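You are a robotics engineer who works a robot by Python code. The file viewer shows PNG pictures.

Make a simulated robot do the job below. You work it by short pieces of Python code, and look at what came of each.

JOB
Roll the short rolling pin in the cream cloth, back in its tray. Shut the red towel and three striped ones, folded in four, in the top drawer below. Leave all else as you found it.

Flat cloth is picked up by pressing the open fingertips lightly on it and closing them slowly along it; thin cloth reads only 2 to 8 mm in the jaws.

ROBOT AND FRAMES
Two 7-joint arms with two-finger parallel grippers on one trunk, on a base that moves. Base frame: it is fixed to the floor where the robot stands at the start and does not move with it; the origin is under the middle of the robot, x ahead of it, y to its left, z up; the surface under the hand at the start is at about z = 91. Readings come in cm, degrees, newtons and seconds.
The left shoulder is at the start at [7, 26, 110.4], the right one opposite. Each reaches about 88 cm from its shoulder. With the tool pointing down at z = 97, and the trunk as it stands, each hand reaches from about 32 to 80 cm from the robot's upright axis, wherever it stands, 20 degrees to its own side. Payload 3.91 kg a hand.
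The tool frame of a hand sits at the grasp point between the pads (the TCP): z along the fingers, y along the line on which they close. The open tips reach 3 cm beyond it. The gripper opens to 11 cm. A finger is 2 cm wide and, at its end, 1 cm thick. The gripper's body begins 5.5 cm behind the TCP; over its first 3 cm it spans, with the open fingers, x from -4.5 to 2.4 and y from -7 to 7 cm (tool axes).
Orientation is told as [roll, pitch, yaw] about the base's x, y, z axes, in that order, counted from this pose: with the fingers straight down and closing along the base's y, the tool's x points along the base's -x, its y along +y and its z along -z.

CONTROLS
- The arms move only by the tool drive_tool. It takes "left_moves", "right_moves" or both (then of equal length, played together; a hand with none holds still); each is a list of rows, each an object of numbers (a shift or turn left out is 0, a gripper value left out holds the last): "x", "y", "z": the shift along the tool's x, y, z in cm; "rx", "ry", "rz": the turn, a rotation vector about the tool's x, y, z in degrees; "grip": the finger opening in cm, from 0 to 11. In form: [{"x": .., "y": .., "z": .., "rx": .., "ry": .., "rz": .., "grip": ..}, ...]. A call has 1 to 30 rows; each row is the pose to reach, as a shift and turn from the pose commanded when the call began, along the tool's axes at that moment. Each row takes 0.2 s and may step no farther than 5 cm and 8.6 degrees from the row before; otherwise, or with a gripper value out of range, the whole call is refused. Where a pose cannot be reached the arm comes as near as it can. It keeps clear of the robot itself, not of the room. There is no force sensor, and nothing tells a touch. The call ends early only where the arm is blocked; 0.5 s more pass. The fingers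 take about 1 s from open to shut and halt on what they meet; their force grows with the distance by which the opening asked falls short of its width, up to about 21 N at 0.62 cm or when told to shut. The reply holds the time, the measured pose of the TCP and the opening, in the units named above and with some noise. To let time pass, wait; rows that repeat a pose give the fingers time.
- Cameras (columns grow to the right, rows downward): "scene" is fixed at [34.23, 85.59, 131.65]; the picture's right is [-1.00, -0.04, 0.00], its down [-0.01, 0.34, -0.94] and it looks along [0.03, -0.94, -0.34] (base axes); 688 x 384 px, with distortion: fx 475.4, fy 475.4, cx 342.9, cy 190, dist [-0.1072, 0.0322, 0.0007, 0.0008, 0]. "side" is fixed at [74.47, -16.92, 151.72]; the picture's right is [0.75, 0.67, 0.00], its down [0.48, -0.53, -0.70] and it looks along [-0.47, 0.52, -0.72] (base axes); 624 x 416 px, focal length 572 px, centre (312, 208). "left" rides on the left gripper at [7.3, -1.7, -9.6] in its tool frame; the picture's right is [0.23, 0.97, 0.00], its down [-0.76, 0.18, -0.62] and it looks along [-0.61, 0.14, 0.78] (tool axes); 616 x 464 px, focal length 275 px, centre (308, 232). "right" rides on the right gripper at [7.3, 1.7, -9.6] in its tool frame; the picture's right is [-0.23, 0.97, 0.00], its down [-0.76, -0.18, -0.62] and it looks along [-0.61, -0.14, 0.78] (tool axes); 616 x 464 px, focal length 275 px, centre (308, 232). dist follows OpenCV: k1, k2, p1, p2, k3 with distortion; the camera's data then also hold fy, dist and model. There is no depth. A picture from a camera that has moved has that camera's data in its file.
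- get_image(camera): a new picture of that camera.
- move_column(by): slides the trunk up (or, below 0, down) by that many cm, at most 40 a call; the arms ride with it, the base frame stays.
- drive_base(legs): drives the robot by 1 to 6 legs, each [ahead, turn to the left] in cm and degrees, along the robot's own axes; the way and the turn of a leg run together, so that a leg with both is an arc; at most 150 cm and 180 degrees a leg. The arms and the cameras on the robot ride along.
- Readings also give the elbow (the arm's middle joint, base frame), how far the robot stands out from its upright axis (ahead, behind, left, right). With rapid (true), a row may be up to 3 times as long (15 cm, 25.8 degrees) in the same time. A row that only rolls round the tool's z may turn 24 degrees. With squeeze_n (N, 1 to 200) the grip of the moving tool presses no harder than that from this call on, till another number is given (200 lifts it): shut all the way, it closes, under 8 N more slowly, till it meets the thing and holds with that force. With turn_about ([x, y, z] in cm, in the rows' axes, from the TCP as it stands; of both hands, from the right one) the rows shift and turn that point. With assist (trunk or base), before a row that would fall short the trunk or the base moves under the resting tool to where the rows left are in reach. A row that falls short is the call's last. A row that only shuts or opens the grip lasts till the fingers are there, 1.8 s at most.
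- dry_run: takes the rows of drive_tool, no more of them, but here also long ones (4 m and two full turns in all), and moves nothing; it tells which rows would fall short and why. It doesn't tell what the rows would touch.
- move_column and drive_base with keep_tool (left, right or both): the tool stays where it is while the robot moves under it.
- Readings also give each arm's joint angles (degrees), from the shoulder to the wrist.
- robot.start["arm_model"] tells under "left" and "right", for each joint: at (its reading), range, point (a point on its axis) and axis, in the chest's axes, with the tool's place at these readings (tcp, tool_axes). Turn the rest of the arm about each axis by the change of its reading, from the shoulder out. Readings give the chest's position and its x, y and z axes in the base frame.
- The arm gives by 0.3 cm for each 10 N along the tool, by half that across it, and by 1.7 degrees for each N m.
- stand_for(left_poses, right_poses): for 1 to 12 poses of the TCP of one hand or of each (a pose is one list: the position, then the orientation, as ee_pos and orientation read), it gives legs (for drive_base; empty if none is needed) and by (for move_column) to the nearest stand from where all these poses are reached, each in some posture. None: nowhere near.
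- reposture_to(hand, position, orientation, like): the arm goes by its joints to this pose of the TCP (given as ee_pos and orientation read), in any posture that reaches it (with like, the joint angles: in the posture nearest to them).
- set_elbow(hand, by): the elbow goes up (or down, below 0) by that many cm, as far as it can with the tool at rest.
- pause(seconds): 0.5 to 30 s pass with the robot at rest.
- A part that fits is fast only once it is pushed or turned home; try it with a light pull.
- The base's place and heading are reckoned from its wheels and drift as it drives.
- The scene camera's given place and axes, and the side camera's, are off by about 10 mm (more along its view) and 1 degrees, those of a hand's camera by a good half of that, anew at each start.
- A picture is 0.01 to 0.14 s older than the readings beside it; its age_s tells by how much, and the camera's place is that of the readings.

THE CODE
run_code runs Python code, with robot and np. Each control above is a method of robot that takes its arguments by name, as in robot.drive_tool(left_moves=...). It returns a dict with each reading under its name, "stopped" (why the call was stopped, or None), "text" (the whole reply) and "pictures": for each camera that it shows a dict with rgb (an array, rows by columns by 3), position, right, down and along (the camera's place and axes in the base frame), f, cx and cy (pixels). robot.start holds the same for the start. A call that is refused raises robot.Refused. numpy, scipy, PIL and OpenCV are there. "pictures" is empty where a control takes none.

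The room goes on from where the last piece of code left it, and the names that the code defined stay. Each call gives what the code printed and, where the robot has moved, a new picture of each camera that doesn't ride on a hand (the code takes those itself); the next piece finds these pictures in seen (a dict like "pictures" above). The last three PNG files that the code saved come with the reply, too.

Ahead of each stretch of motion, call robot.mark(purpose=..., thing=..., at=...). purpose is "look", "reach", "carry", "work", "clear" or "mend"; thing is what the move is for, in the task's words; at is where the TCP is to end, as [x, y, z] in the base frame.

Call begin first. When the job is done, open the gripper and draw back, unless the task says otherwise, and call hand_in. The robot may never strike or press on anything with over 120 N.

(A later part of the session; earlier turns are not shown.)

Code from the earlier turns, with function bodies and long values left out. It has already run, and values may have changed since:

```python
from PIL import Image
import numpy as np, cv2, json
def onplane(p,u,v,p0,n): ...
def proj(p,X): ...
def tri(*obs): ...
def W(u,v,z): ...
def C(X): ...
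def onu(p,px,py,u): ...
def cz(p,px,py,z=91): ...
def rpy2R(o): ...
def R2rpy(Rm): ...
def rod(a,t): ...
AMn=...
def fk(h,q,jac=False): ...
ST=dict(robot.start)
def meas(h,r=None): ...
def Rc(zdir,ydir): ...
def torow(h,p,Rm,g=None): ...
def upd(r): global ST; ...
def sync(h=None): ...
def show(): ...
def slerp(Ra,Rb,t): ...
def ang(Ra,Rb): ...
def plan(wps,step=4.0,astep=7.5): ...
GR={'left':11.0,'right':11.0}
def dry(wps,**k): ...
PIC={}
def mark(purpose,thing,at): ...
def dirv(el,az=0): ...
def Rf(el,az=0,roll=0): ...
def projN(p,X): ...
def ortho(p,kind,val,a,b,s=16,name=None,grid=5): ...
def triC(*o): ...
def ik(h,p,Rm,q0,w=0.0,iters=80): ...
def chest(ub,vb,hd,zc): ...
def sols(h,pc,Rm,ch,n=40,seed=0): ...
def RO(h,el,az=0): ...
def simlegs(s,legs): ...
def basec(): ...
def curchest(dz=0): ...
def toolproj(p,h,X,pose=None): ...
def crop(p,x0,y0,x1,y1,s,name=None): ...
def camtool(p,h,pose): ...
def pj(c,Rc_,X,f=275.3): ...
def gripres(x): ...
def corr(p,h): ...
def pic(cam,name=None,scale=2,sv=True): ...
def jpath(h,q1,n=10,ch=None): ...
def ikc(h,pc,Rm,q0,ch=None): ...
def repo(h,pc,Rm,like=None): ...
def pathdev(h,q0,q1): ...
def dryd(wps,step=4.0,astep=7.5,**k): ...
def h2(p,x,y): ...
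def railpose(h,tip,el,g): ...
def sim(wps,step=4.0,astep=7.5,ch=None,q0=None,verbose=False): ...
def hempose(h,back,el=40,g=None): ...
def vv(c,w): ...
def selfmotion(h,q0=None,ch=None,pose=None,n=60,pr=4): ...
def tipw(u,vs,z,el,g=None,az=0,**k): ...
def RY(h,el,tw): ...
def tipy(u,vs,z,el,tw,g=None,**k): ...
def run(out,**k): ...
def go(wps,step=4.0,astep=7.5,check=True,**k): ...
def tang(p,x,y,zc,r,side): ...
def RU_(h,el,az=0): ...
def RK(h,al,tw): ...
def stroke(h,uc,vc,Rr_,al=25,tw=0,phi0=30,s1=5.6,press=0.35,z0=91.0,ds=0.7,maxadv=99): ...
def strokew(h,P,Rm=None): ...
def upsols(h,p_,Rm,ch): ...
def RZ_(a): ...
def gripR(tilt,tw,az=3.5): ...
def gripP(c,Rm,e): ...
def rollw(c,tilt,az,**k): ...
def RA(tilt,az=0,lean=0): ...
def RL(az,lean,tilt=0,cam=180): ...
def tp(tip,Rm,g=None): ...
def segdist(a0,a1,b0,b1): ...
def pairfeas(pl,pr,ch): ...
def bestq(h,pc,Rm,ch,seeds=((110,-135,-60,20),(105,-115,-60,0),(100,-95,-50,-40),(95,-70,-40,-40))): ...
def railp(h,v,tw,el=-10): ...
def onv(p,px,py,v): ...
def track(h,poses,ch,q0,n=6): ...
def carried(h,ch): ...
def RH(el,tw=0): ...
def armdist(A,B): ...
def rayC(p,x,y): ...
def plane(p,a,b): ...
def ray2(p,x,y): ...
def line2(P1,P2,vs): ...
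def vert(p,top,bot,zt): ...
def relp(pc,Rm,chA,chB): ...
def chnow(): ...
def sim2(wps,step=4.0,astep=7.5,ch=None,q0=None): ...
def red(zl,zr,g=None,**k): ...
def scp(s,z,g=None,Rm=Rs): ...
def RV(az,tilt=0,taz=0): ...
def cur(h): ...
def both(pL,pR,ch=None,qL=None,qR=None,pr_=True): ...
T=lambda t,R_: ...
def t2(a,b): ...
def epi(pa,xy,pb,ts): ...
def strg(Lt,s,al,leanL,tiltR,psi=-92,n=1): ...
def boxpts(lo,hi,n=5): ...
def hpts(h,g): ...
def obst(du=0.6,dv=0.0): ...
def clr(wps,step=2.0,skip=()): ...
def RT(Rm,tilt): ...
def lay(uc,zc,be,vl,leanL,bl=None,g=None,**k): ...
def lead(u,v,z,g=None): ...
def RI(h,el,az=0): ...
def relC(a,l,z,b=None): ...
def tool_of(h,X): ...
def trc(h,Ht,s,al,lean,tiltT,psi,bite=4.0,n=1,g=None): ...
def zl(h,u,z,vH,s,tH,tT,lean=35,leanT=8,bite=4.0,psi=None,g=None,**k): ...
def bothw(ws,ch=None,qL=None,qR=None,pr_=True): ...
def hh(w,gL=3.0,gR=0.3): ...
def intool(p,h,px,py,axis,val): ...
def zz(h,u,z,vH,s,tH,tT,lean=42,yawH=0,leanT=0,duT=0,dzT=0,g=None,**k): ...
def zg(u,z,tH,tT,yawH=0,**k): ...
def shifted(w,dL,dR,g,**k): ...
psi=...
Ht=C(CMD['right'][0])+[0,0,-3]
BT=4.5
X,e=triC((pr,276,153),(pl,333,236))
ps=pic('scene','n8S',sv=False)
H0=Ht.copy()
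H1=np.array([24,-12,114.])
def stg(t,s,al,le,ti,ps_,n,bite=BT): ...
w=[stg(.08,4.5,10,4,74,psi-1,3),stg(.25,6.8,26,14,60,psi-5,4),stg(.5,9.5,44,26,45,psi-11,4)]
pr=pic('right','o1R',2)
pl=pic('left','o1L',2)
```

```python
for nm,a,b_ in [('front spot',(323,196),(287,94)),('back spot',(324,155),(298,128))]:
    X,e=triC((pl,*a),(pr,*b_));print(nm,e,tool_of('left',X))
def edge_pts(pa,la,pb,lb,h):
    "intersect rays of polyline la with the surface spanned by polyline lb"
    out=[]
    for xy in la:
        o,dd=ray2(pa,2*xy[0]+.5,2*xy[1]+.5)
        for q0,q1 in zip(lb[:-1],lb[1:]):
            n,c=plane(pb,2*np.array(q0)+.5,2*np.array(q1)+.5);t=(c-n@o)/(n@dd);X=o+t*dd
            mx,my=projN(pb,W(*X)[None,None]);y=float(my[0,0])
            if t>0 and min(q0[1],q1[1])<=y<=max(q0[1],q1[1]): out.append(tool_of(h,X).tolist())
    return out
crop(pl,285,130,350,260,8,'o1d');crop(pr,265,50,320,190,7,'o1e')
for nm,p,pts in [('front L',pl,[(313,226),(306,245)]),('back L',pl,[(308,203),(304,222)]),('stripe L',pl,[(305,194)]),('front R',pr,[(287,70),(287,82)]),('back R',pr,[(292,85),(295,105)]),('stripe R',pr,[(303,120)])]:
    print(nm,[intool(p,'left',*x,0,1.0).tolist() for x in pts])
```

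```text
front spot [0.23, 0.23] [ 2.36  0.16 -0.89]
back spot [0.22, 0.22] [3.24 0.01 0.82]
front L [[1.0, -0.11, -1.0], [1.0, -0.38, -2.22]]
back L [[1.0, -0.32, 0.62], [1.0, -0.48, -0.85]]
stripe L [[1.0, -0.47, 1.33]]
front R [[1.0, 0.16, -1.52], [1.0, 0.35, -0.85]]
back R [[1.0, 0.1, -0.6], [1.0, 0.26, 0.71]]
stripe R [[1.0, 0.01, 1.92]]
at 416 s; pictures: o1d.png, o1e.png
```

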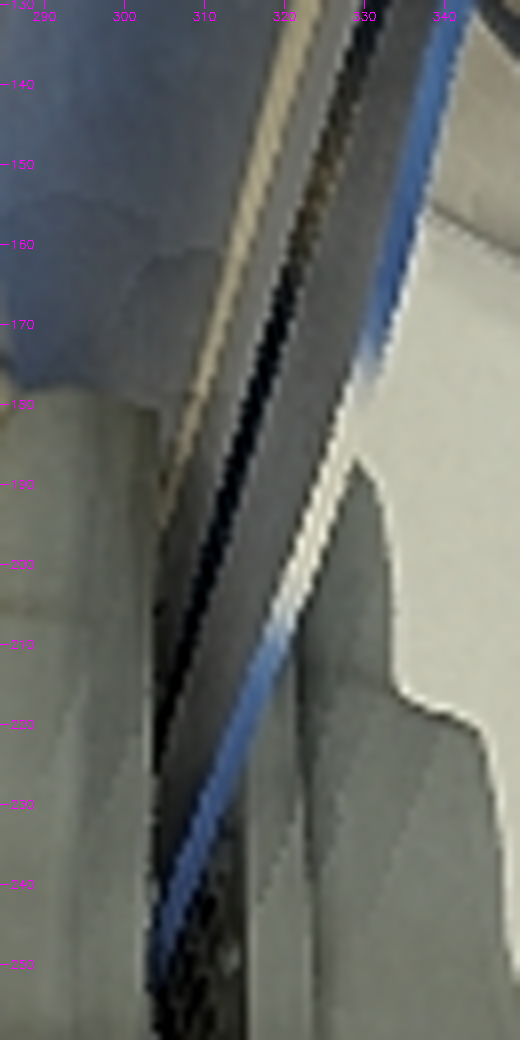

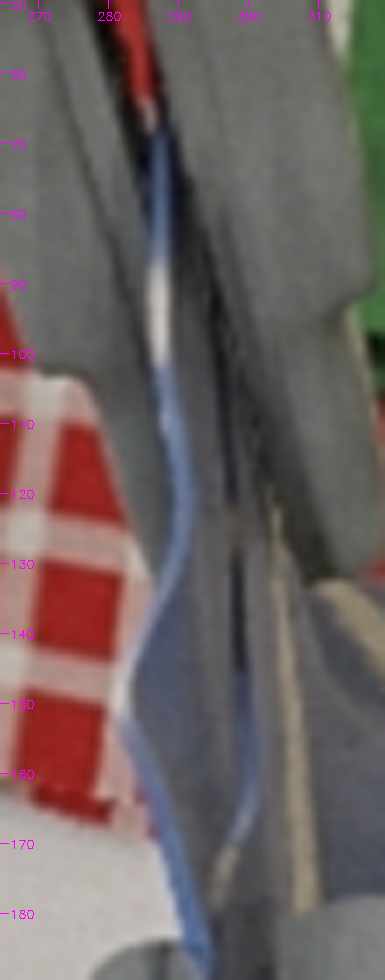

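```python
def zb(u,z,tH,tT,vH=-25,s=13.0,**k): return zz('right',u,z,vH,s,tH,tT,**k)
now={'left':cur('left'),'right':cur('right')}
tr=[stg(1.0,13.0,62,36,28,psi-19,3)]
qs=both([now['left'],tr[0]['left'][:2]],[now['right'],tr[0]['right'][:2]])
for cz_ in(140.4,124,114):
    ch=chest(*basec(),cz_);print('chest',cz_)
    dz=cz_-140.4
    seq=[{h:(tr[0][h][0]+[0,0,dz],tr[0][h][1]) for h in('left','right')},zb(36,117,5,5,vH=-20,dzT=-1.3),zb(52,114.5,15,20,dzT=-1.3),zb(45,108,25,35,dzT=-1),zb(39,100.5,35,50,duT=.7,dzT=-.7),zb(34.5,93.5,45,65,duT=1.5,dzT=-.7)]
    RTr=RT(RV(-90),65)
    seq.append({'left':tp([40,-10.5,88.1],RTr),'right':seq[-1]['right']})
    bothw(seq,ch,qs[1],qs[2])
print([hh(x,7 if i==6 else .3)[0] for i,x in enumerate(seq)])
```

```text
L 28  0.0 [  91   32 -110  115  -45    1 -108] R 18  0.0 [  99   28 -109  126  -39  -10  -79] elbz 140 145 d 15
chest 140.4
  L 18  0.0 [ 109   -3 -114   82  -66   18 -111] R 19  0.0 [ 100   46 -109  120  -34   -3  -94] elbz 152 144 d 14
  L  0  2.3 [  99  -23 -132   34  -53   27 -124] R 31  0.0 [  96   46 -112   91  -28   11 -118] elbz 144 142 d 14
  L 10  0.0 [  97   -9 -122   80  -49  -21 -107] R 32  0.0 [  87   51 -115  108  -16  -12 -127] elbz 144 138 d 15
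  L 13  0.0 [  88  -10 -131   92  -42  -53  -99] R 22  0.0 [  71   51 -118  114    6  -29 -150] elbz 137 131 d 15
  L  0  0.8 [  75  -15 -147   88  -22  -77 -104] R  0  0.0 [  63   41 -137  108   44  -34 -172] elbz 129 125 d 14
  L  0  1.5 [  65   -7 -147   72   16  -66 -145] R  0  0.0 [  63   41 -137  108   44  -34 -172] elbz 122 125 d 16
chest 124
  L 11  0.0 [ 127   -5 -112   74  -73   37 -118] R 17  0.0 [ 119   46 -102  119  -45   14  -80] elbz 145 137 d 14
  L  0  3.7 [ 119  -23 -145   39  -42   50 -111] R 31  0.0 [ 114   45 -109   91  -42   21 -110] elbz 138 135 d 14
  L  8  0.0 [ 123  -11 -126   87  -44   -1  -95] R 28  0.0 [ 108   53 -110  116  -35   -4 -110] elbz 142 131 d 15
  L  8  0.0 [ 117  -15 -131  107  -48  -36  -76] R 14  0.0 [  96   56 -113  130  -22  -30 -124] elbz 139 125 d 15
  L  0  0.2 [  96  -23 -136  107  -84  -66  -42] R  8  0.0 [  70   57 -111  134    9  -46 -164] elbz 125 115 d 14
  L  1  0.0 [  95  -21 -146   98  -51  -66  -68] R  8  0.0 [  70   57 -111  134    9  -46 -164] elbz 125 115 d 16
chest 114
  L  6  0.0 [ 137  -12 -122   59  -78   57 -132] R 17  0.0 [129  43 -99 111 -50  27 -77] elbz 140 132 d 14
  L  0  5.4 [ 124  -23 -147   27  -28   71 -100] R 34  0.0 [ 124   42 -109   85  -48   31 -108] elbz 131 130 d 14
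  L  6  0.0 [ 135  -11 -127   85  -41   13  -95] R 30  0.0 [ 121   52 -107  114  -43    6 -103] elbz 139 126 d 15
  L 10  0.0 [ 133  -13 -129  110  -44  -24  -76] R 11  0.0 [ 113   56 -110  133  -37  -21 -106] elbz 137 122 d 15
  L  0  0.0 [ 115  -23 -130  119  -79  -54  -41] R  1  0.0 [  94   57 -110  143  -22  -48 -129] elbz 126 114 d 14
  L  3  0.0 [ 108  -17 -135  109  -62  -60  -63] R  1  0.0 [  94   57 -110  143  -22  -48 -129] elbz 123 114 d 16
[np.float64(8.1), np.float64(2.5), np.float64(2.6), np.float64(2.6), np.float64(2.6), np.float64(2.6), np.float64(4.7)]
at 416 s; pictures: none, as the robot has not moved
```

```python
def seqK(hd,cz_,tT=62,vH=-24,yaw=0):
    b=basec().copy();b[2]=hd;ch=chest(*b,cz_)
    c0=chnow();st={}
    for h in('left','right'): st[h]=relp(tr[0][h][0],tr[0][h][1],c0,ch)
    seq=[st,zb(50,114.5,15,20,vH=vH,dzT=-1.3),zb(44,108,22,35,vH=vH,dzT=-1),zb(39,100.5,30,48,vH=vH,duT=.7,dzT=-.7),zb(34.8,93.5,35,tT,vH=vH,duT=1.5,dzT=-.7)]
    RTr=RT(RV(-90),tT)
    seq.append({'left':tp([40,vH+14.5,88.1],RTr),'right':seq[-1]['right']})
    return seq,ch
for hd in(5,-3):
  for cz_ in(140.4,128,118):
    seq,ch=seqK(hd,cz_);print(hd,cz_)
    o,qL,qR=bothw(seq,ch,qs[1],qs[2],pr_=False);print('  L',o[:,0].round(),o[:,1].max().round(1),qL.astype(int),' R',o[:,2].round(),o[:,3].max().round(1),qR.astype(int))
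```

```text
5 140.4
  L [24. 26. 18.  7.  0.] 2.3 [  70    2 -147   85    4  -74 -126]  R [24. 34. 31. 18. 18.] 0.0 [  64   32 -119  101    9  -26 -154]
5 128
  L [18. 20. 15.  0.  0.] 6.2 [  88  -10 -147  102  -68  -71  -52]  R [23. 38. 30. 26. 26.] 0.0 [  79   37 -115  118   -6  -33 -141]
5 118
  L [13. 16. 13.  0.  0.] 1.6 [ 104  -15 -147  116  -75  -61  -36]  R [21. 41. 25. 18. 18.] 0.0 [  93   38 -111  126  -22  -32 -122]
-3 140.4
  L [22. 24. 18.  0.  0.] 3.3 [  73    3 -147   90  -28  -80  -90]  R [26. 35. 30. 21. 21.] 0.0 [  67   22 -121   94    6  -21 -151]
-3 128
  L [15. 16.  6.  0.  0.] 14.7 [  85  -10 -147  107  -84  -68  -18]  R [25. 39. 35. 31. 31.] 0.0 [  81   26 -116  111   -8  -28 -138]
-3 118
  L [10. 13.  6.  0.  0.] 9.3 [ 103  -17 -147  125  -84  -59   -8]  R [22. 41. 34. 25. 25.] 0.0 [  93   28 -111  119  -20  -27 -123]
at 416 s; pictures: none, as the robot has not moved
```

```python
rng=np.random.default_rng(0)
def best_ik(h,p,Rm,ch,n=14,q0=None):
    m=AMn[h];out=[]
    for i in range(n):
        q=np.array(q0 if q0 is not None else ST[h+'_joint angles'],float)+rng.normal(0,25,7)*(i>0)
        q=np.clip(q,m['rg'][:,0]+5,m['rg'][:,1]-5);q,e=ikc(h,p,Rm,q,ch)
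        if e<.1: out.append((round(np.minimum(q-m['rg'][:,0],m['rg'][:,1]-q).min()),q.round().astype(int).tolist()))
    return sorted(out,reverse=True)[:1]
for hd in(17,5):
  for cz_ in(140.4,125):
    b=basec().copy();b[2]=hd;ch=chest(*b,cz_)
    for tT in(45,55,65):
        for yw in(0,-20):
            Rm=RZ_(yw)@RT(RV(-90),tT);p=tp([38,-9.5,89],Rm)[0]
            print(hd,cz_,tT,yw,best_ik('left',p,Rm,ch,q0=[70,15,-125,90,10,-40,-150]))
```

```text
17 140.4 45 0 [(27, [65, 4, -118, 82, -20, -56, -144])]
17 140.4 45 -20 [(14, [73, 6, -133, 84, -3, -39, -157])]
17 140.4 55 0 [(15, [63, 3, -129, 82, 7, -63, -157])]
17 140.4 55 -20 [(6, [70, 5, -141, 83, 20, -43, -166])]
17 140.4 65 0 [(4, [61, -1, -143, 77, 33, -66, -167])]
17 140.4 65 -20 []
17 125 45 0 [(22, [81, 4, -105, 100, -62, -56, -109])]
17 125 45 -20 [(28, [86, 13, -116, 104, -29, -43, -144])]
17 125 55 0 [(34, [69, 11, -99, 104, -41, -73, -138])]
17 125 55 -20 [(16, [87, 12, -129, 107, -2, -51, -156])]
17 125 65 0 [(18, [83, 2, -129, 105, -17, -79, -129])]
17 125 65 -20 [(0, [87, 7, -147, 105, 35, -56, -171])]
5 140.4 45 0 [(31, [64, 17, -116, 93, -19, -65, -140])]
5 140.4 45 -20 [(25, [30, 27, -67, 95, -8, -49, 147])]
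5 140.4 55 0 [(14, [65, 14, -133, 92, 16, -72, -157])]
5 140.4 55 -20 [(0, [70, 16, -147, 92, 32, -52, -169])]
5 140.4 65 0 []
5 140.4 65 -20 []
5 125 45 0 [(10, [86, 11, -113, 111, -74, -58, -83])]
5 125 45 -20 [(29, [84, 27, -115, 115, -33, -52, -140])]
5 125 55 0 [(30, [56, 25, -82, 114, -48, -84, -142])]
5 125 55 -20 [(10, [89, 24, -137, 117, 9, -60, -160])]
5 125 65 0 [(23, [79, 16, -124, 114, -26, -89, -124])]
5 125 65 -20 []
at 416 s; pictures: none, as the robot has not moved
```

```python
def seqK(hd,cz_,vH=-23.5,tT=50):
    b=basec().copy();b[2]=hd;ch=chest(*b,cz_)
    c0=chnow();st={}
    for h in('left','right'): st[h]=relp(tr[0][h][0],tr[0][h][1],c0,ch)
    seq=[st,zb(42,116,15,20,vH=vH+3,dzT=-1.3),zb(55,114,25,40,vH=vH,dzT=-1.2),zb(48,109,28,43,vH=vH,dzT=-1),zb(41,102,30,46,vH=vH,duT=.7,dzT=-.7),zb(34.8,93.5,35,tT,vH=vH,duT=1.5,dzT=-.7)]
    RTr=RT(RV(-90),tT)
    seq.append({'left':tp([39,vH+14.5,88.4],RTr),'right':seq[-1]['right']})
    return seq,ch
for hd in(17,10,4):
  for cz_ in(140.4,130):
    seq,ch=seqK(hd,cz_);print(hd,cz_)
    o,qL,qR=bothw(seq,ch,qs[1],qs[2],pr_=False);print('  L',o[:,0].round(),o[:,1].max().round(1),qL.astype(int),' R',o[:,2].round(),o[:,3].max().round(1),qR.astype(int))
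seq,ch=seqK(16.9,140.4)
for x in seq[1:-1]: x['step']=8;x['astep']=20
print(dryd([dict(tr[0],n=1)]+seq[1:-1]))
```

```text
17 140.4
  L [20. 10. 14. 17. 10.  1.] 0.0 [  76  -10 -146   79  -19  -53 -112]  R [20. 35. 34. 31. 12. 12.] 0.0 [  59   45 -119  109   18  -31 -160]
17 130
  L [19. 11. 15. 18. 15. 11.] 0.0 [  88   -7 -136   95  -36  -55 -101]  R [18. 37. 35. 23. 20. 20.] 0.0 [  72   51 -116  124    4  -39 -150]
10 140.4
  L [21. 21. 24. 21. 12.  0.] 0.0 [  77   -5 -147   86  -22  -58 -105]  R [22. 36. 34. 31. 16. 16.] 0.0 [  63   37 -120  104   13  -28 -156]
10 130
  L [17. 21. 24. 25. 18. 11.] 0.0 [  89   -1 -136  101  -43  -59  -92]  R [20. 38. 37. 29. 25. 25.] 0.0 [  75   42 -116  119   -1  -36 -145]
4 140.4
  L [20. 24. 26. 21. 13.  0.] 0.0 [  78    1 -147   91  -26  -63  -99]  R [24. 36. 35. 32. 19. 19.] 0.0 [  65   30 -119  100    9  -25 -153]
4 130
  L [15. 19. 25. 19.  8. 11.] 0.0 [  88    4 -136  106  -51  -63  -83]  R [22. 38. 37. 34. 29. 29.] 0.0 [  77   34 -117  114   -3  -32 -143]
(14, 'every row is in reach')
at 416 s; pictures: scene, side
```

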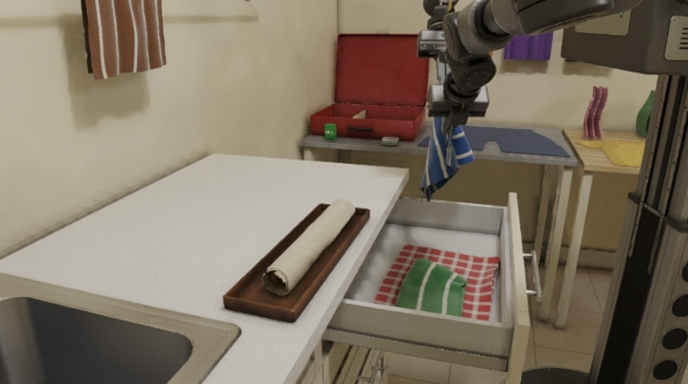

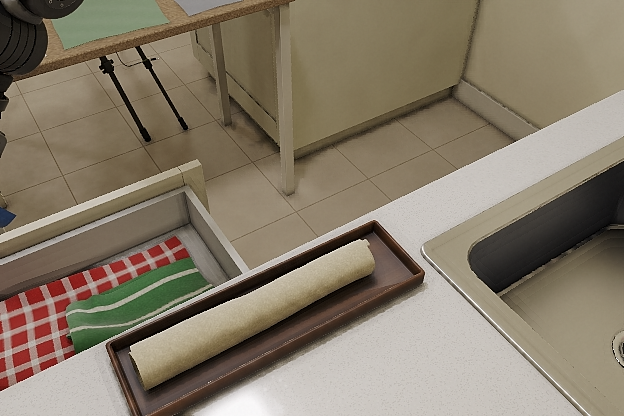

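```python
w=[stg(.75,11.3,50,32,39,psi-16,3),stg(1.0,13.0,57,38,32,psi-21,3)]
sim2(w);clr(w)
mark('work','blue striped towel',w[-1]['left'][0])
go(w);show()
pr=pic('right','o2R',sv=False);pl=pic('left','o2L',2);pd_=pic('side','o2D',sv=False);ps=pic('scene','o2S',sv=False)
Image.fromarray(np.hstack([crop(pr,230,0,350,200,4.5),crop(pl,250,70,380,270,4.5),crop(ps,400,70,500,220,6)])).save('o2c.png')
```

```text
left n 6 err 0.0 margin 28 minz elb 135 w5 129 end [  89   33 -110  113  -42    3 -113] elb [  8.  31. 139.]
right n 6 err 0.0 margin 16 minz elb 144 w5 138 end [  98   29 -108  128  -37  -13  -79] elb [ 35. -51. 144.]
arm dist [12, 13, 13, 14, 15, 15]
left clear {} of 6
right clear {} of 6
left C [ 22.56  -1.4  108.34] z [ 0.07 -0.53 -0.84] y [-0.99 -0.12 -0.  ] g 0.3 err [-0.13 -0.19  0.23] 0.4 q [88.1, 33.7, -108.3, 113.7, -42.7, 3.1, -112.6] elb [  8.31  31.23 138.3 ]
right C [ 23.95 -13.87 116.44] z [-0.07  0.61 -0.79] y [0.99 0.12 0.  ] g 0.26 err [-0.27 -0.03  0.08] 0.2 q [97.3, 29.2, -107.8, 128.3, -37.8, -13.7, -78.3] elb [ 34.5  -51.07 143.8 ]
t 417.4 base [-22.84, -17.54, 1.5] chest [-22.65, -17.59, 140.37] stopped None
at 418 s; pictures: scene, side, o2L.png, o2c.png
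```

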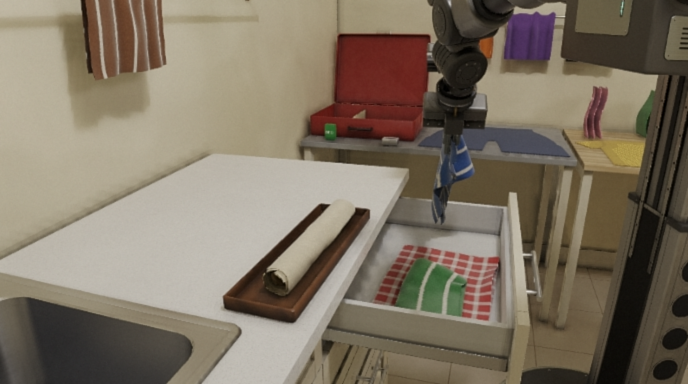

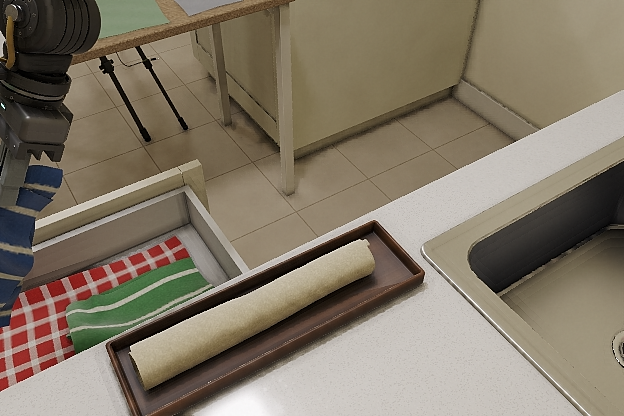

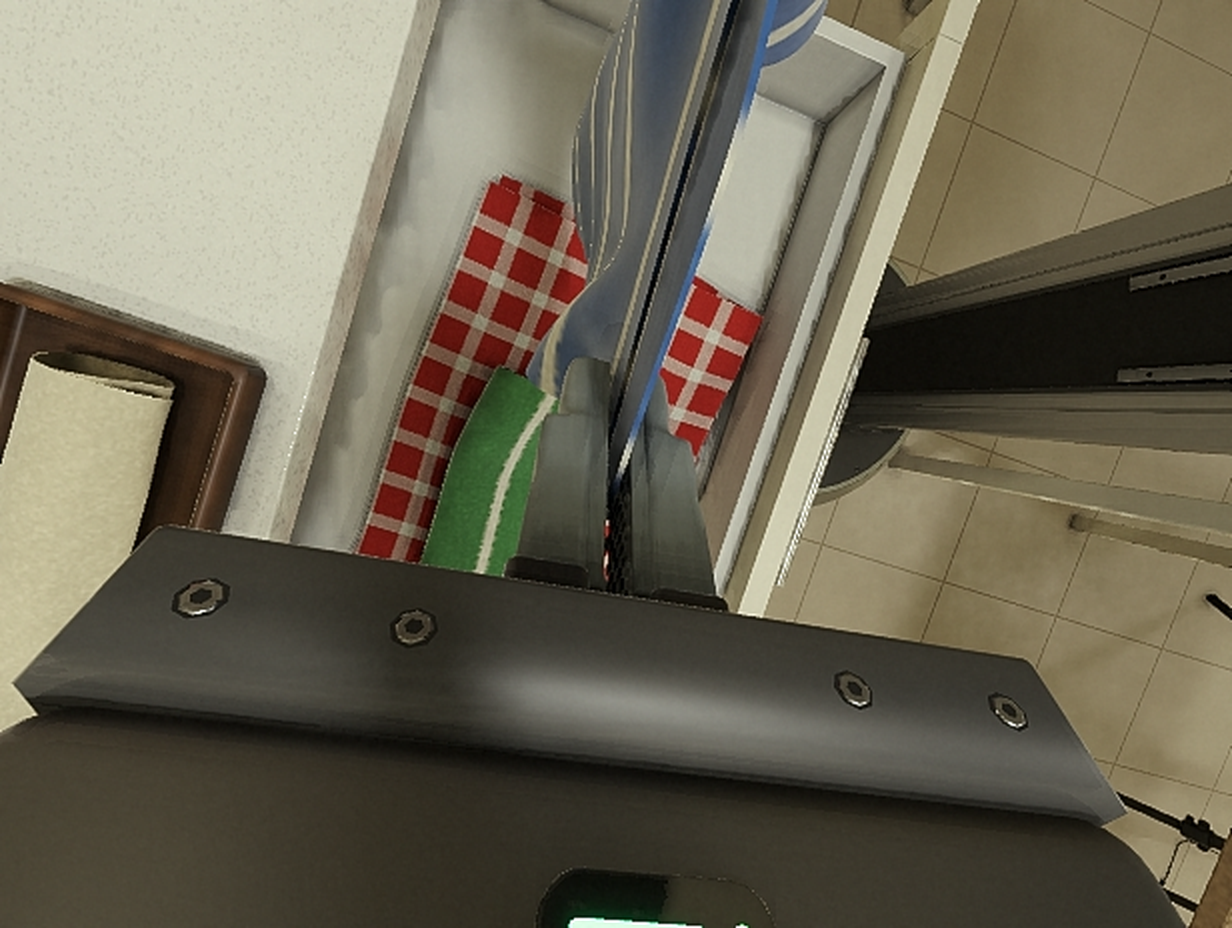

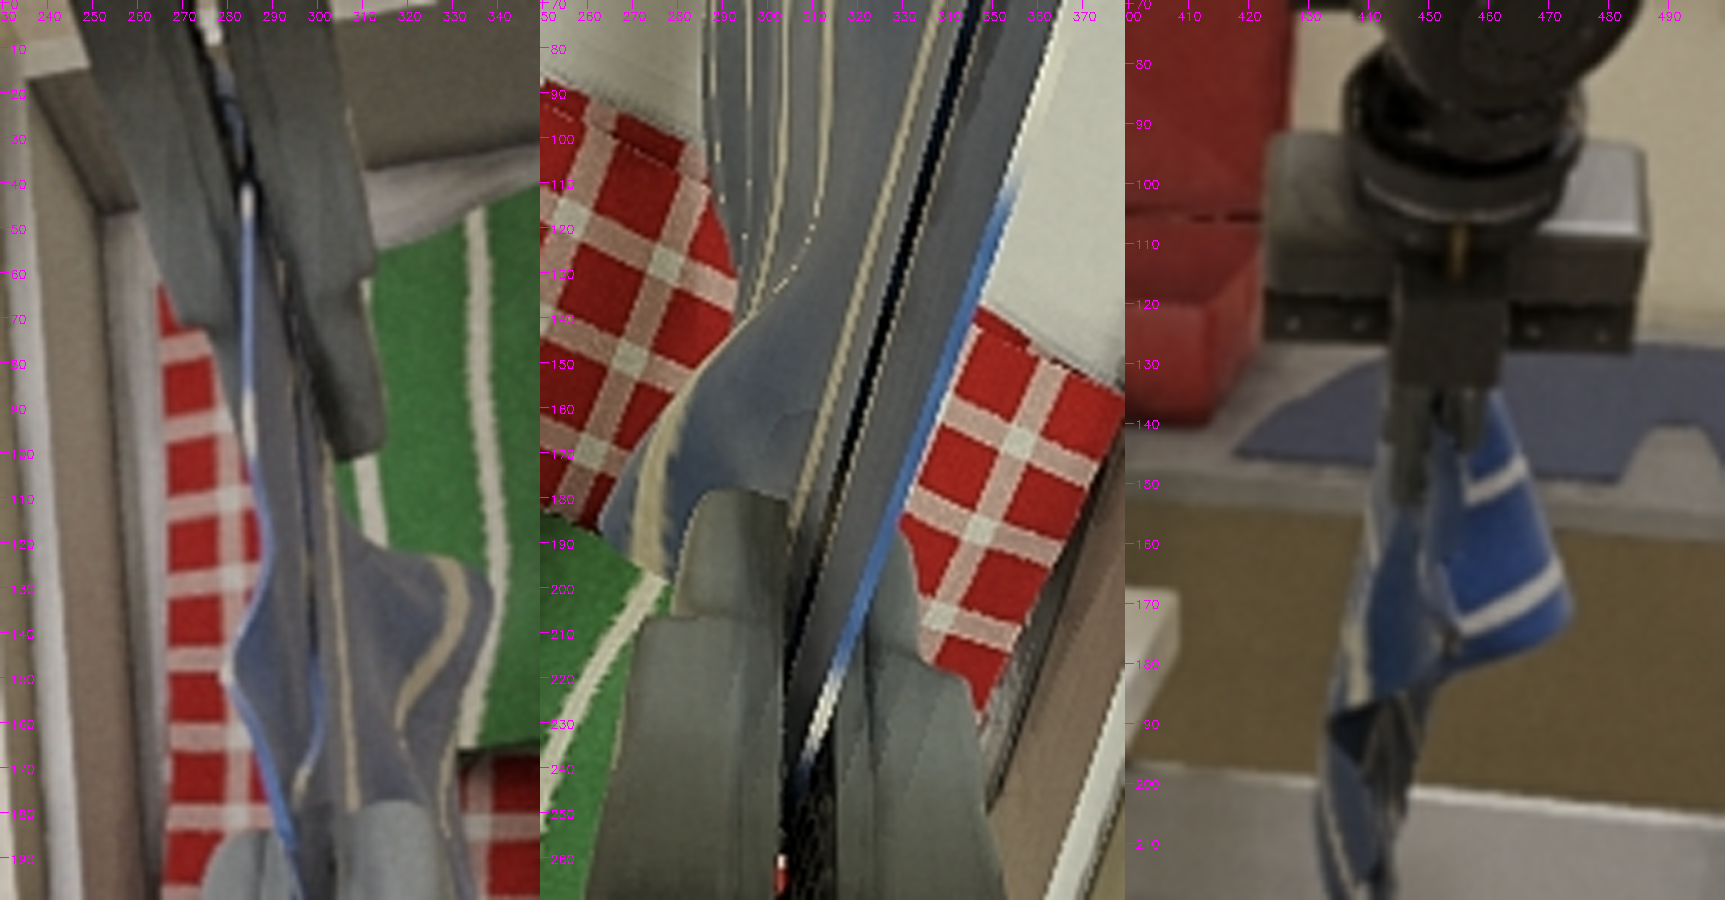

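```python
crop(pd_,0,150,90,335,5,'o2d')
X,e=triC((pl,312,229),(pr,284,45));print(e,tool_of('left',X))
P,Rm=cur('left')
for px in [(27,165),(62,170),(58,188),(52,200),(27,188),(40,215)]:
    print(px,intool(pd_,'left',*px,1,0.0))
for c in [(1,-1.3,3),(-1,-1.3,3),(-1,-1.3,.8)]:
    mx,my=projN(pd_,(W(*P)+Rm@np.array(c))[None,None]);print(c,mx,my)
```

```text
[0.23, 0.23] [ 0.87  0.16 -1.01]
(27, 165) [-1.66  0.   -5.25]
(62, 170) [-5.53  0.   -4.82]
(58, 188) [-5.67  0.   -2.47]
(52, 200) [-5.39  0.   -0.87]
(27, 188) [-2.3  -0.   -2.41]
(40, 215) [-4.52  0.    1.15]
(1, -1.3, 3) [[-12.06]] [[237.72]]
(-1, -1.3, 3) [[7.9]] [[236.79]]
(-1, -1.3, 0.8) [[12.38]] [[219.97]]
at 418 s; pictures: o2d.png
```

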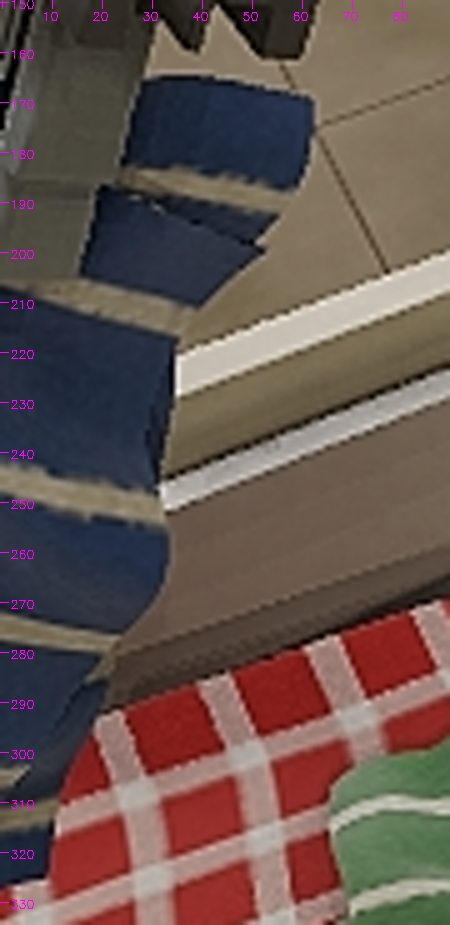

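```python
ce=[cz(pl,x/2,y/2,91).round(2) for x,y in [(417,10),(345,270),(277,530)]];print(ce,cz(pl,264/2,372/2,93).round(1))
ce2=[cz(PIC['o1R'],x/2,y/2,91).round(2) for x,y in [(858,10),(822,270),(780,560)]];print(ce2)
OB=obst(0.3,-1.2)
def zb(u,z,tH,tT,vH=-23.5,s=13.0,**k): return zz('right',u,z,vH,s,tH,tT,**k)
wk1=[zb(34,117.5,10,14,vH=-19,dzT=-1.5,step=3.5),zb(47,116.5,20,32,vH=-22.5,dzT=-1.5,step=3.5),zb(56,114,25,40,dzT=-1.5,step=2.5)]
wk2=[zb(54,111.5,26,41,dzT=-1.4,step=1.6),zb(48,108,28,43,duT=.3,dzT=-1.3,step=2),zb(41,101.5,30,46,duT=.8,dzT=-1,step=2),zb(37,96,33,48,duT=1.2,dzT=-.7,step=2),zb(35.0,93.6,35,50,duT=1.5,dzT=-.6,step=1.5)]
sim2(wk1+wk2);clr(wk1+wk2);print([hh(x,.3)[0] for x in wk1+wk2]);print(dryd([dict(x,step=8,astep=20) for x in wk1+wk2]))
```

```text
[array([ 35.98, -17.75,  91.  ]), array([35.87, -5.04, 91.  ]), array([35.56,  8.59, 91.  ])] [37.2  0.8 93. ]
[array([35.5 ,  4.78, 91.  ]), array([35.92, -9.55, 91.  ]), array([ 36.38, -29.55,  91.  ])]
left n 32 err 0.0 margin 9 minz elb 131 w5 115 end [  79   -7 -136   91  -32  -61 -107] elb [ 19.   8. 131.]
right n 32 err 0.0 margin 12 minz elb 124 w5 109 end [  59   45 -118  109   18  -31 -160] elb [ 27. -63. 124.]
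arm dist [15, 14, 14, 14, 14, 14, 14, 14, 14, 15, 15, 15, 15, 15, 15, 15, 15, 15, 15, 15, 15, 15, 14, 14, 14, 14, 14, 14, 14, 14, 14, 14]
left clear {'counter': (np.float64(1.0), 31)} of 32
right clear {'counter': (np.float64(1.4), 31)} of 32
[np.float64(2.5), np.float64(2.6), np.float64(2.5), np.float64(2.6), np.float64(2.5), np.float64(2.6), np.float64(2.5), np.float64(2.5)]
(12, 'every row is in reach')
at 418 s; pictures: scene, side
```

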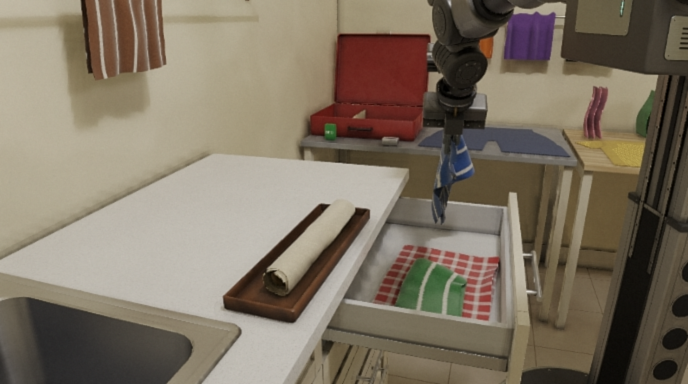

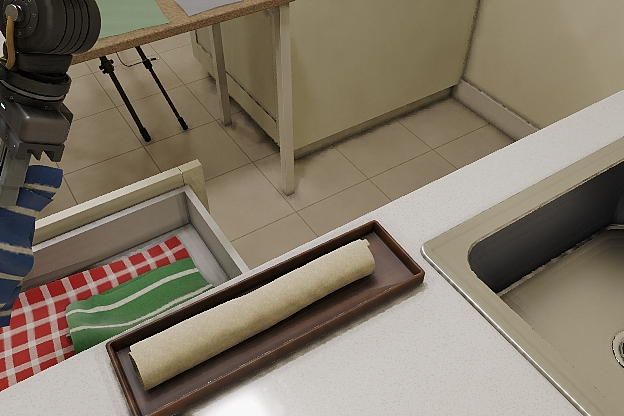

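```python
wk1=[zb(32,118,10,14,vH=-22.5,dzT=-1.5,step=3.0,astep=6),zb(47,117,20,32,vH=-23.5,dzT=-1.5,step=3.5),zb(56,114.5,25,40,dzT=-1.5,step=2.5)]
wk2=[zb(54.5,111.5,26,41,dzT=-1.4,step=1.6),zb(48.5,108,28,43,duT=.3,dzT=-1.3,step=2),zb(41.5,101.5,30,46,duT=.8,dzT=-1,step=2),zb(37.5,96,33,48,duT=1.2,dzT=-.7,step=2),zb(35.6,93.5,35,50,duT=1.5,dzT=-.6,step=1.5)]
sim2(wk1+wk2)
r=upd(robot.drive_tool(left_moves=[{'grip':0}],squeeze_n=200))
mark('mend','blue striped towel',wk2[-1]['left'][0])
go(wk1+wk2);show()
pr=pic('right','o3R',2);pl=pic('left','o3L',2);pd_=pic('side','o3D',sv=False);ps=pic('scene','o3S',sv=False)
Image.fromarray(np.hstack([crop(pd_,0,236,200,416,4),crop(ps,270,120,450,240,6)])).save('o3c.png')
```

```text
left n 34 err 0.0 margin 9 minz elb 131 w5 114 end [  79   -8 -137   90  -31  -59 -108] elb [ 19.   8. 131.]
right n 34 err 0.0 margin 12 minz elb 124 w5 109 end [  59   45 -117  108   17  -30 -159] elb [ 27. -63. 124.]
arm dist [15, 14, 14, 14, 14, 14, 14, 14, 14, 14, 14, 15, 15, 15, 15, 15, 15, 15, 15, 15, 15, 15, 15, 15, 14, 14, 14, 14, 14, 14, 14, 14, 14, 14]
left C [ 34.73 -11.01  95.17] z [ 0.77 -0.01 -0.64] y [-0.64  0.   -0.77] g 0.26 err [-0.07 -0.41  0.34] 0.6 q [76.3, -3.7, -131.2, 90.4, -27.7, -61.5, -117.9] elb [ 17.84   9.79 129.6 ]
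right C [ 34.47 -25.12  95.12] z [ 0.43  0.67 -0.6 ] y [ 0.82 -0.    0.58] g 0.26 err [-0.15 -0.08  0.22] 0.4 q [59.1, 45.3, -118.1, 108.3, 17.9, -29.8, -159.5] elb [ 26.97 -62.9  124.6 ]
t 427.4 base [-22.84, -17.54, 1.5] chest [-22.66, -17.67, 140.52] stopped None
at 427 s; pictures: scene, side, o3R.png, o3L.png, o3c.png
```

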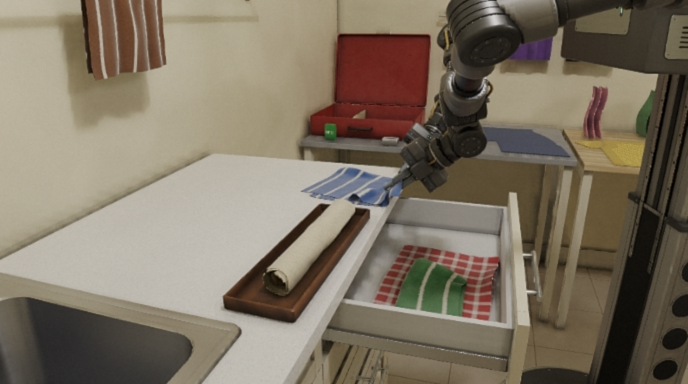

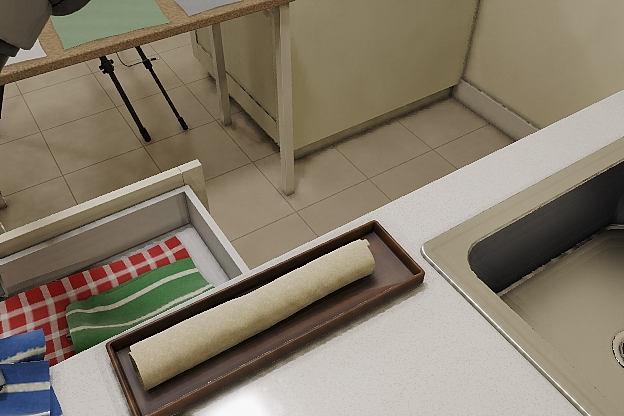

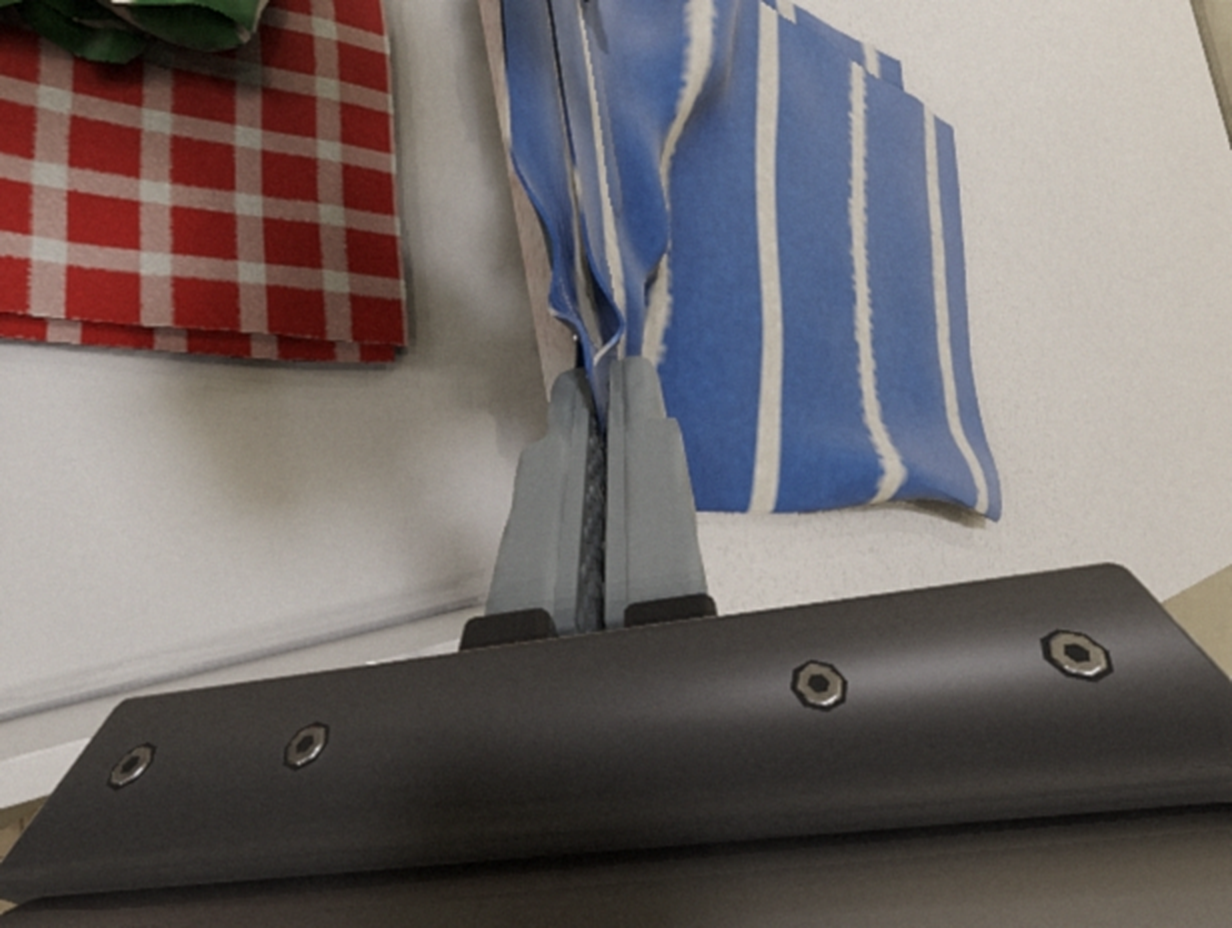

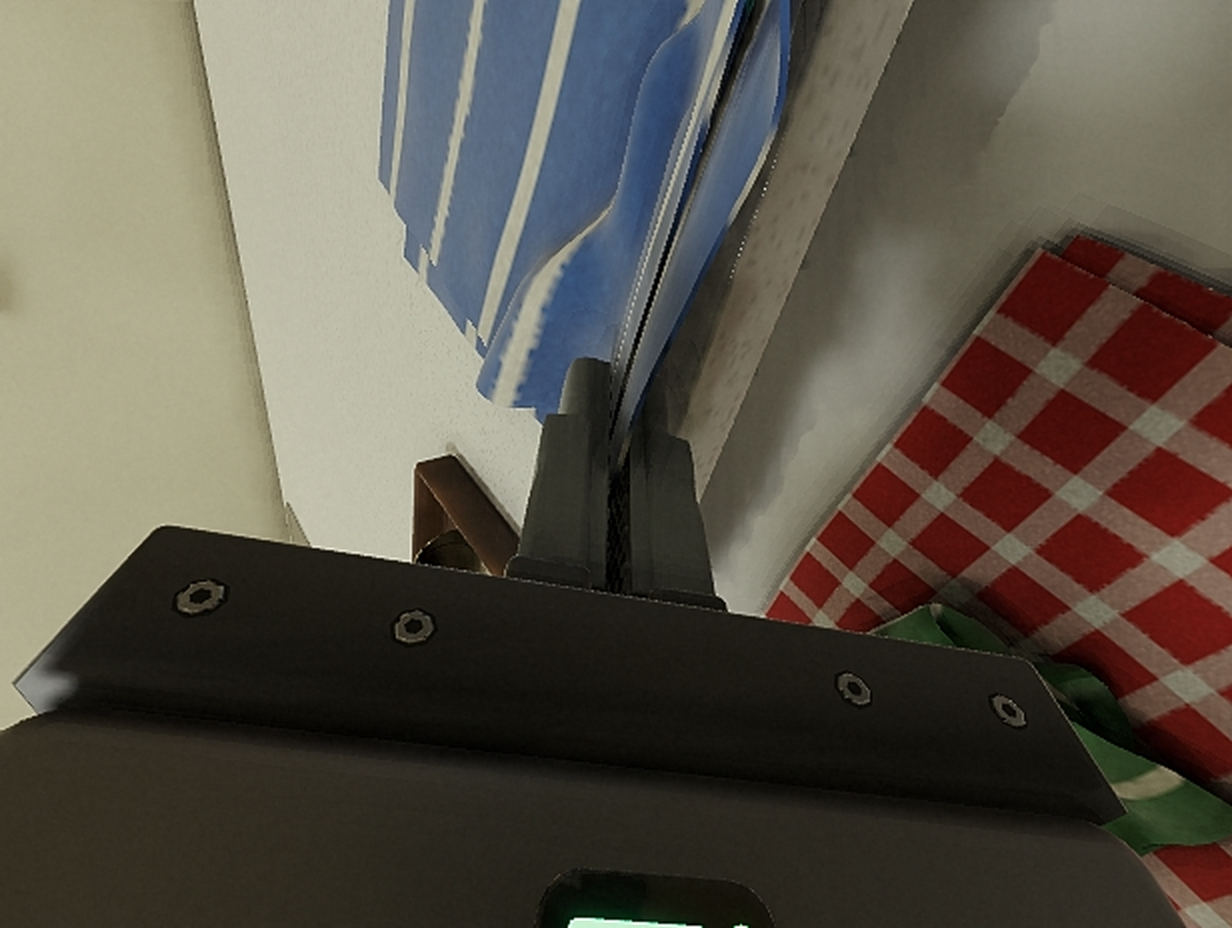

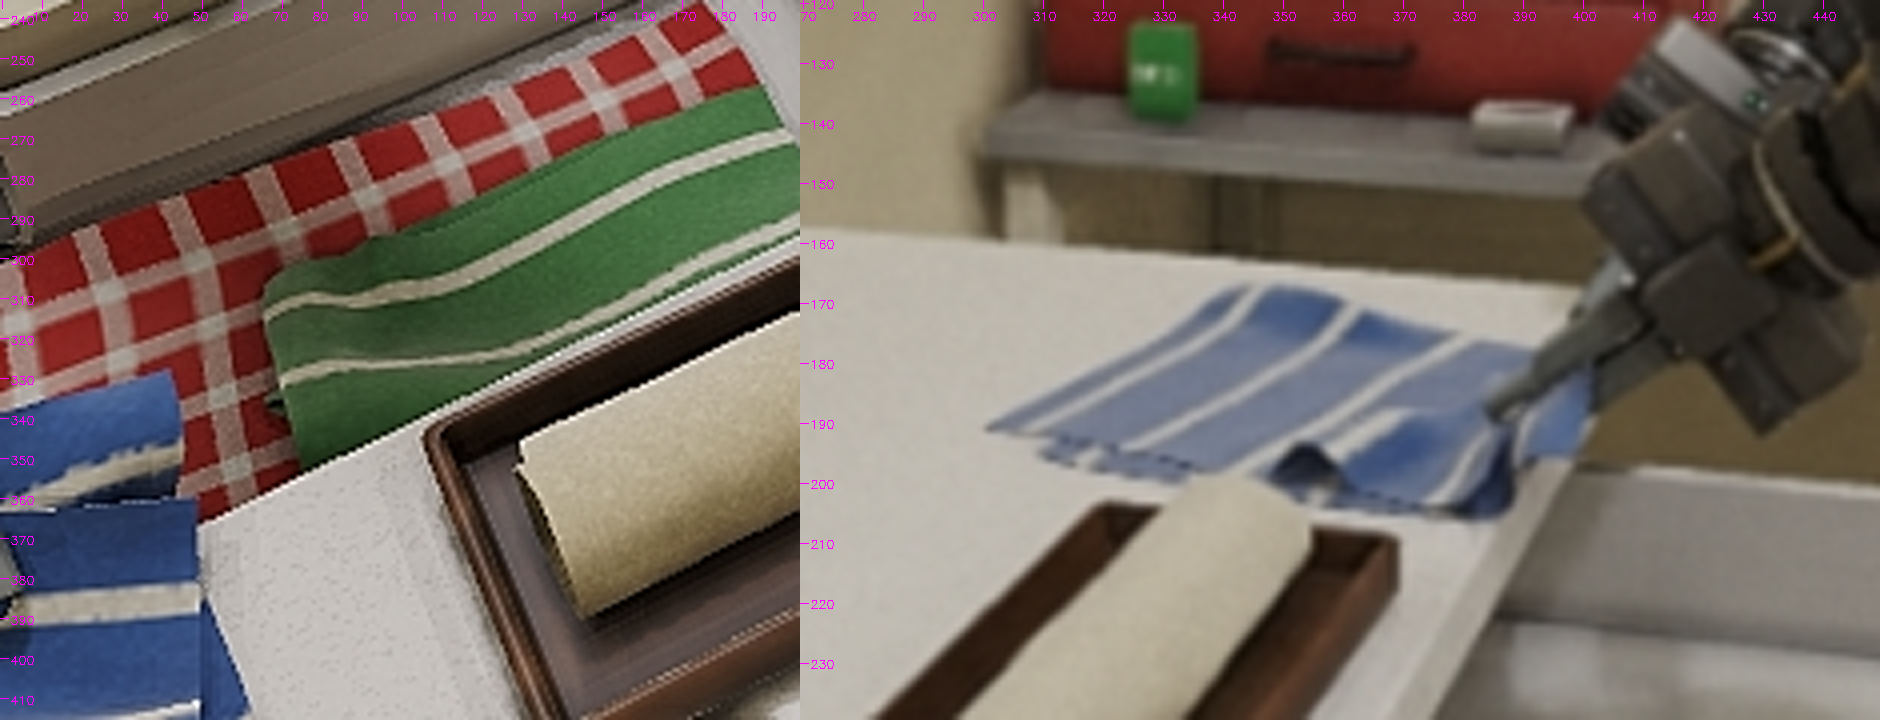

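```python
a=ortho(pr,'top',91.3,(-30,4),(28,64),22,grid=2);b_=ortho(pl,'top',91.3,(-30,4),(28,64),22,grid=2)
Image.fromarray(np.hstack([a,b_])).save('o3o.png')
a=ortho(ps,'top',91.3,(-30,4),(28,64),22,grid=2);b_=ortho(pd_,'top',91.3,(-30,4),(28,64),22,grid=2)
Image.fromarray(np.hstack([a,b_])).save('o3p.png')
print('D',triC(h2(pr,952,126),h2(pl,378,177),(ps,300.5,191)),'C',triC(h2(pr,902,62),h2(pl,404,255),(ps,309.5,195)))
print('hump',triC(h2(pl,478,385),(ps,353.5,193.5)))
```

```text
D (array([ 54.43, -11.64,  92.11]), [0.72, 0.64, 0.95]) C (array([51.3 , -9.49, 92.27]), [0.86, 0.68, 1.1])
hump (array([40.13, -9.19, 94.1 ]), [1.21, 1.21])
at 427 s; pictures: o3o.png, o3p.png
```

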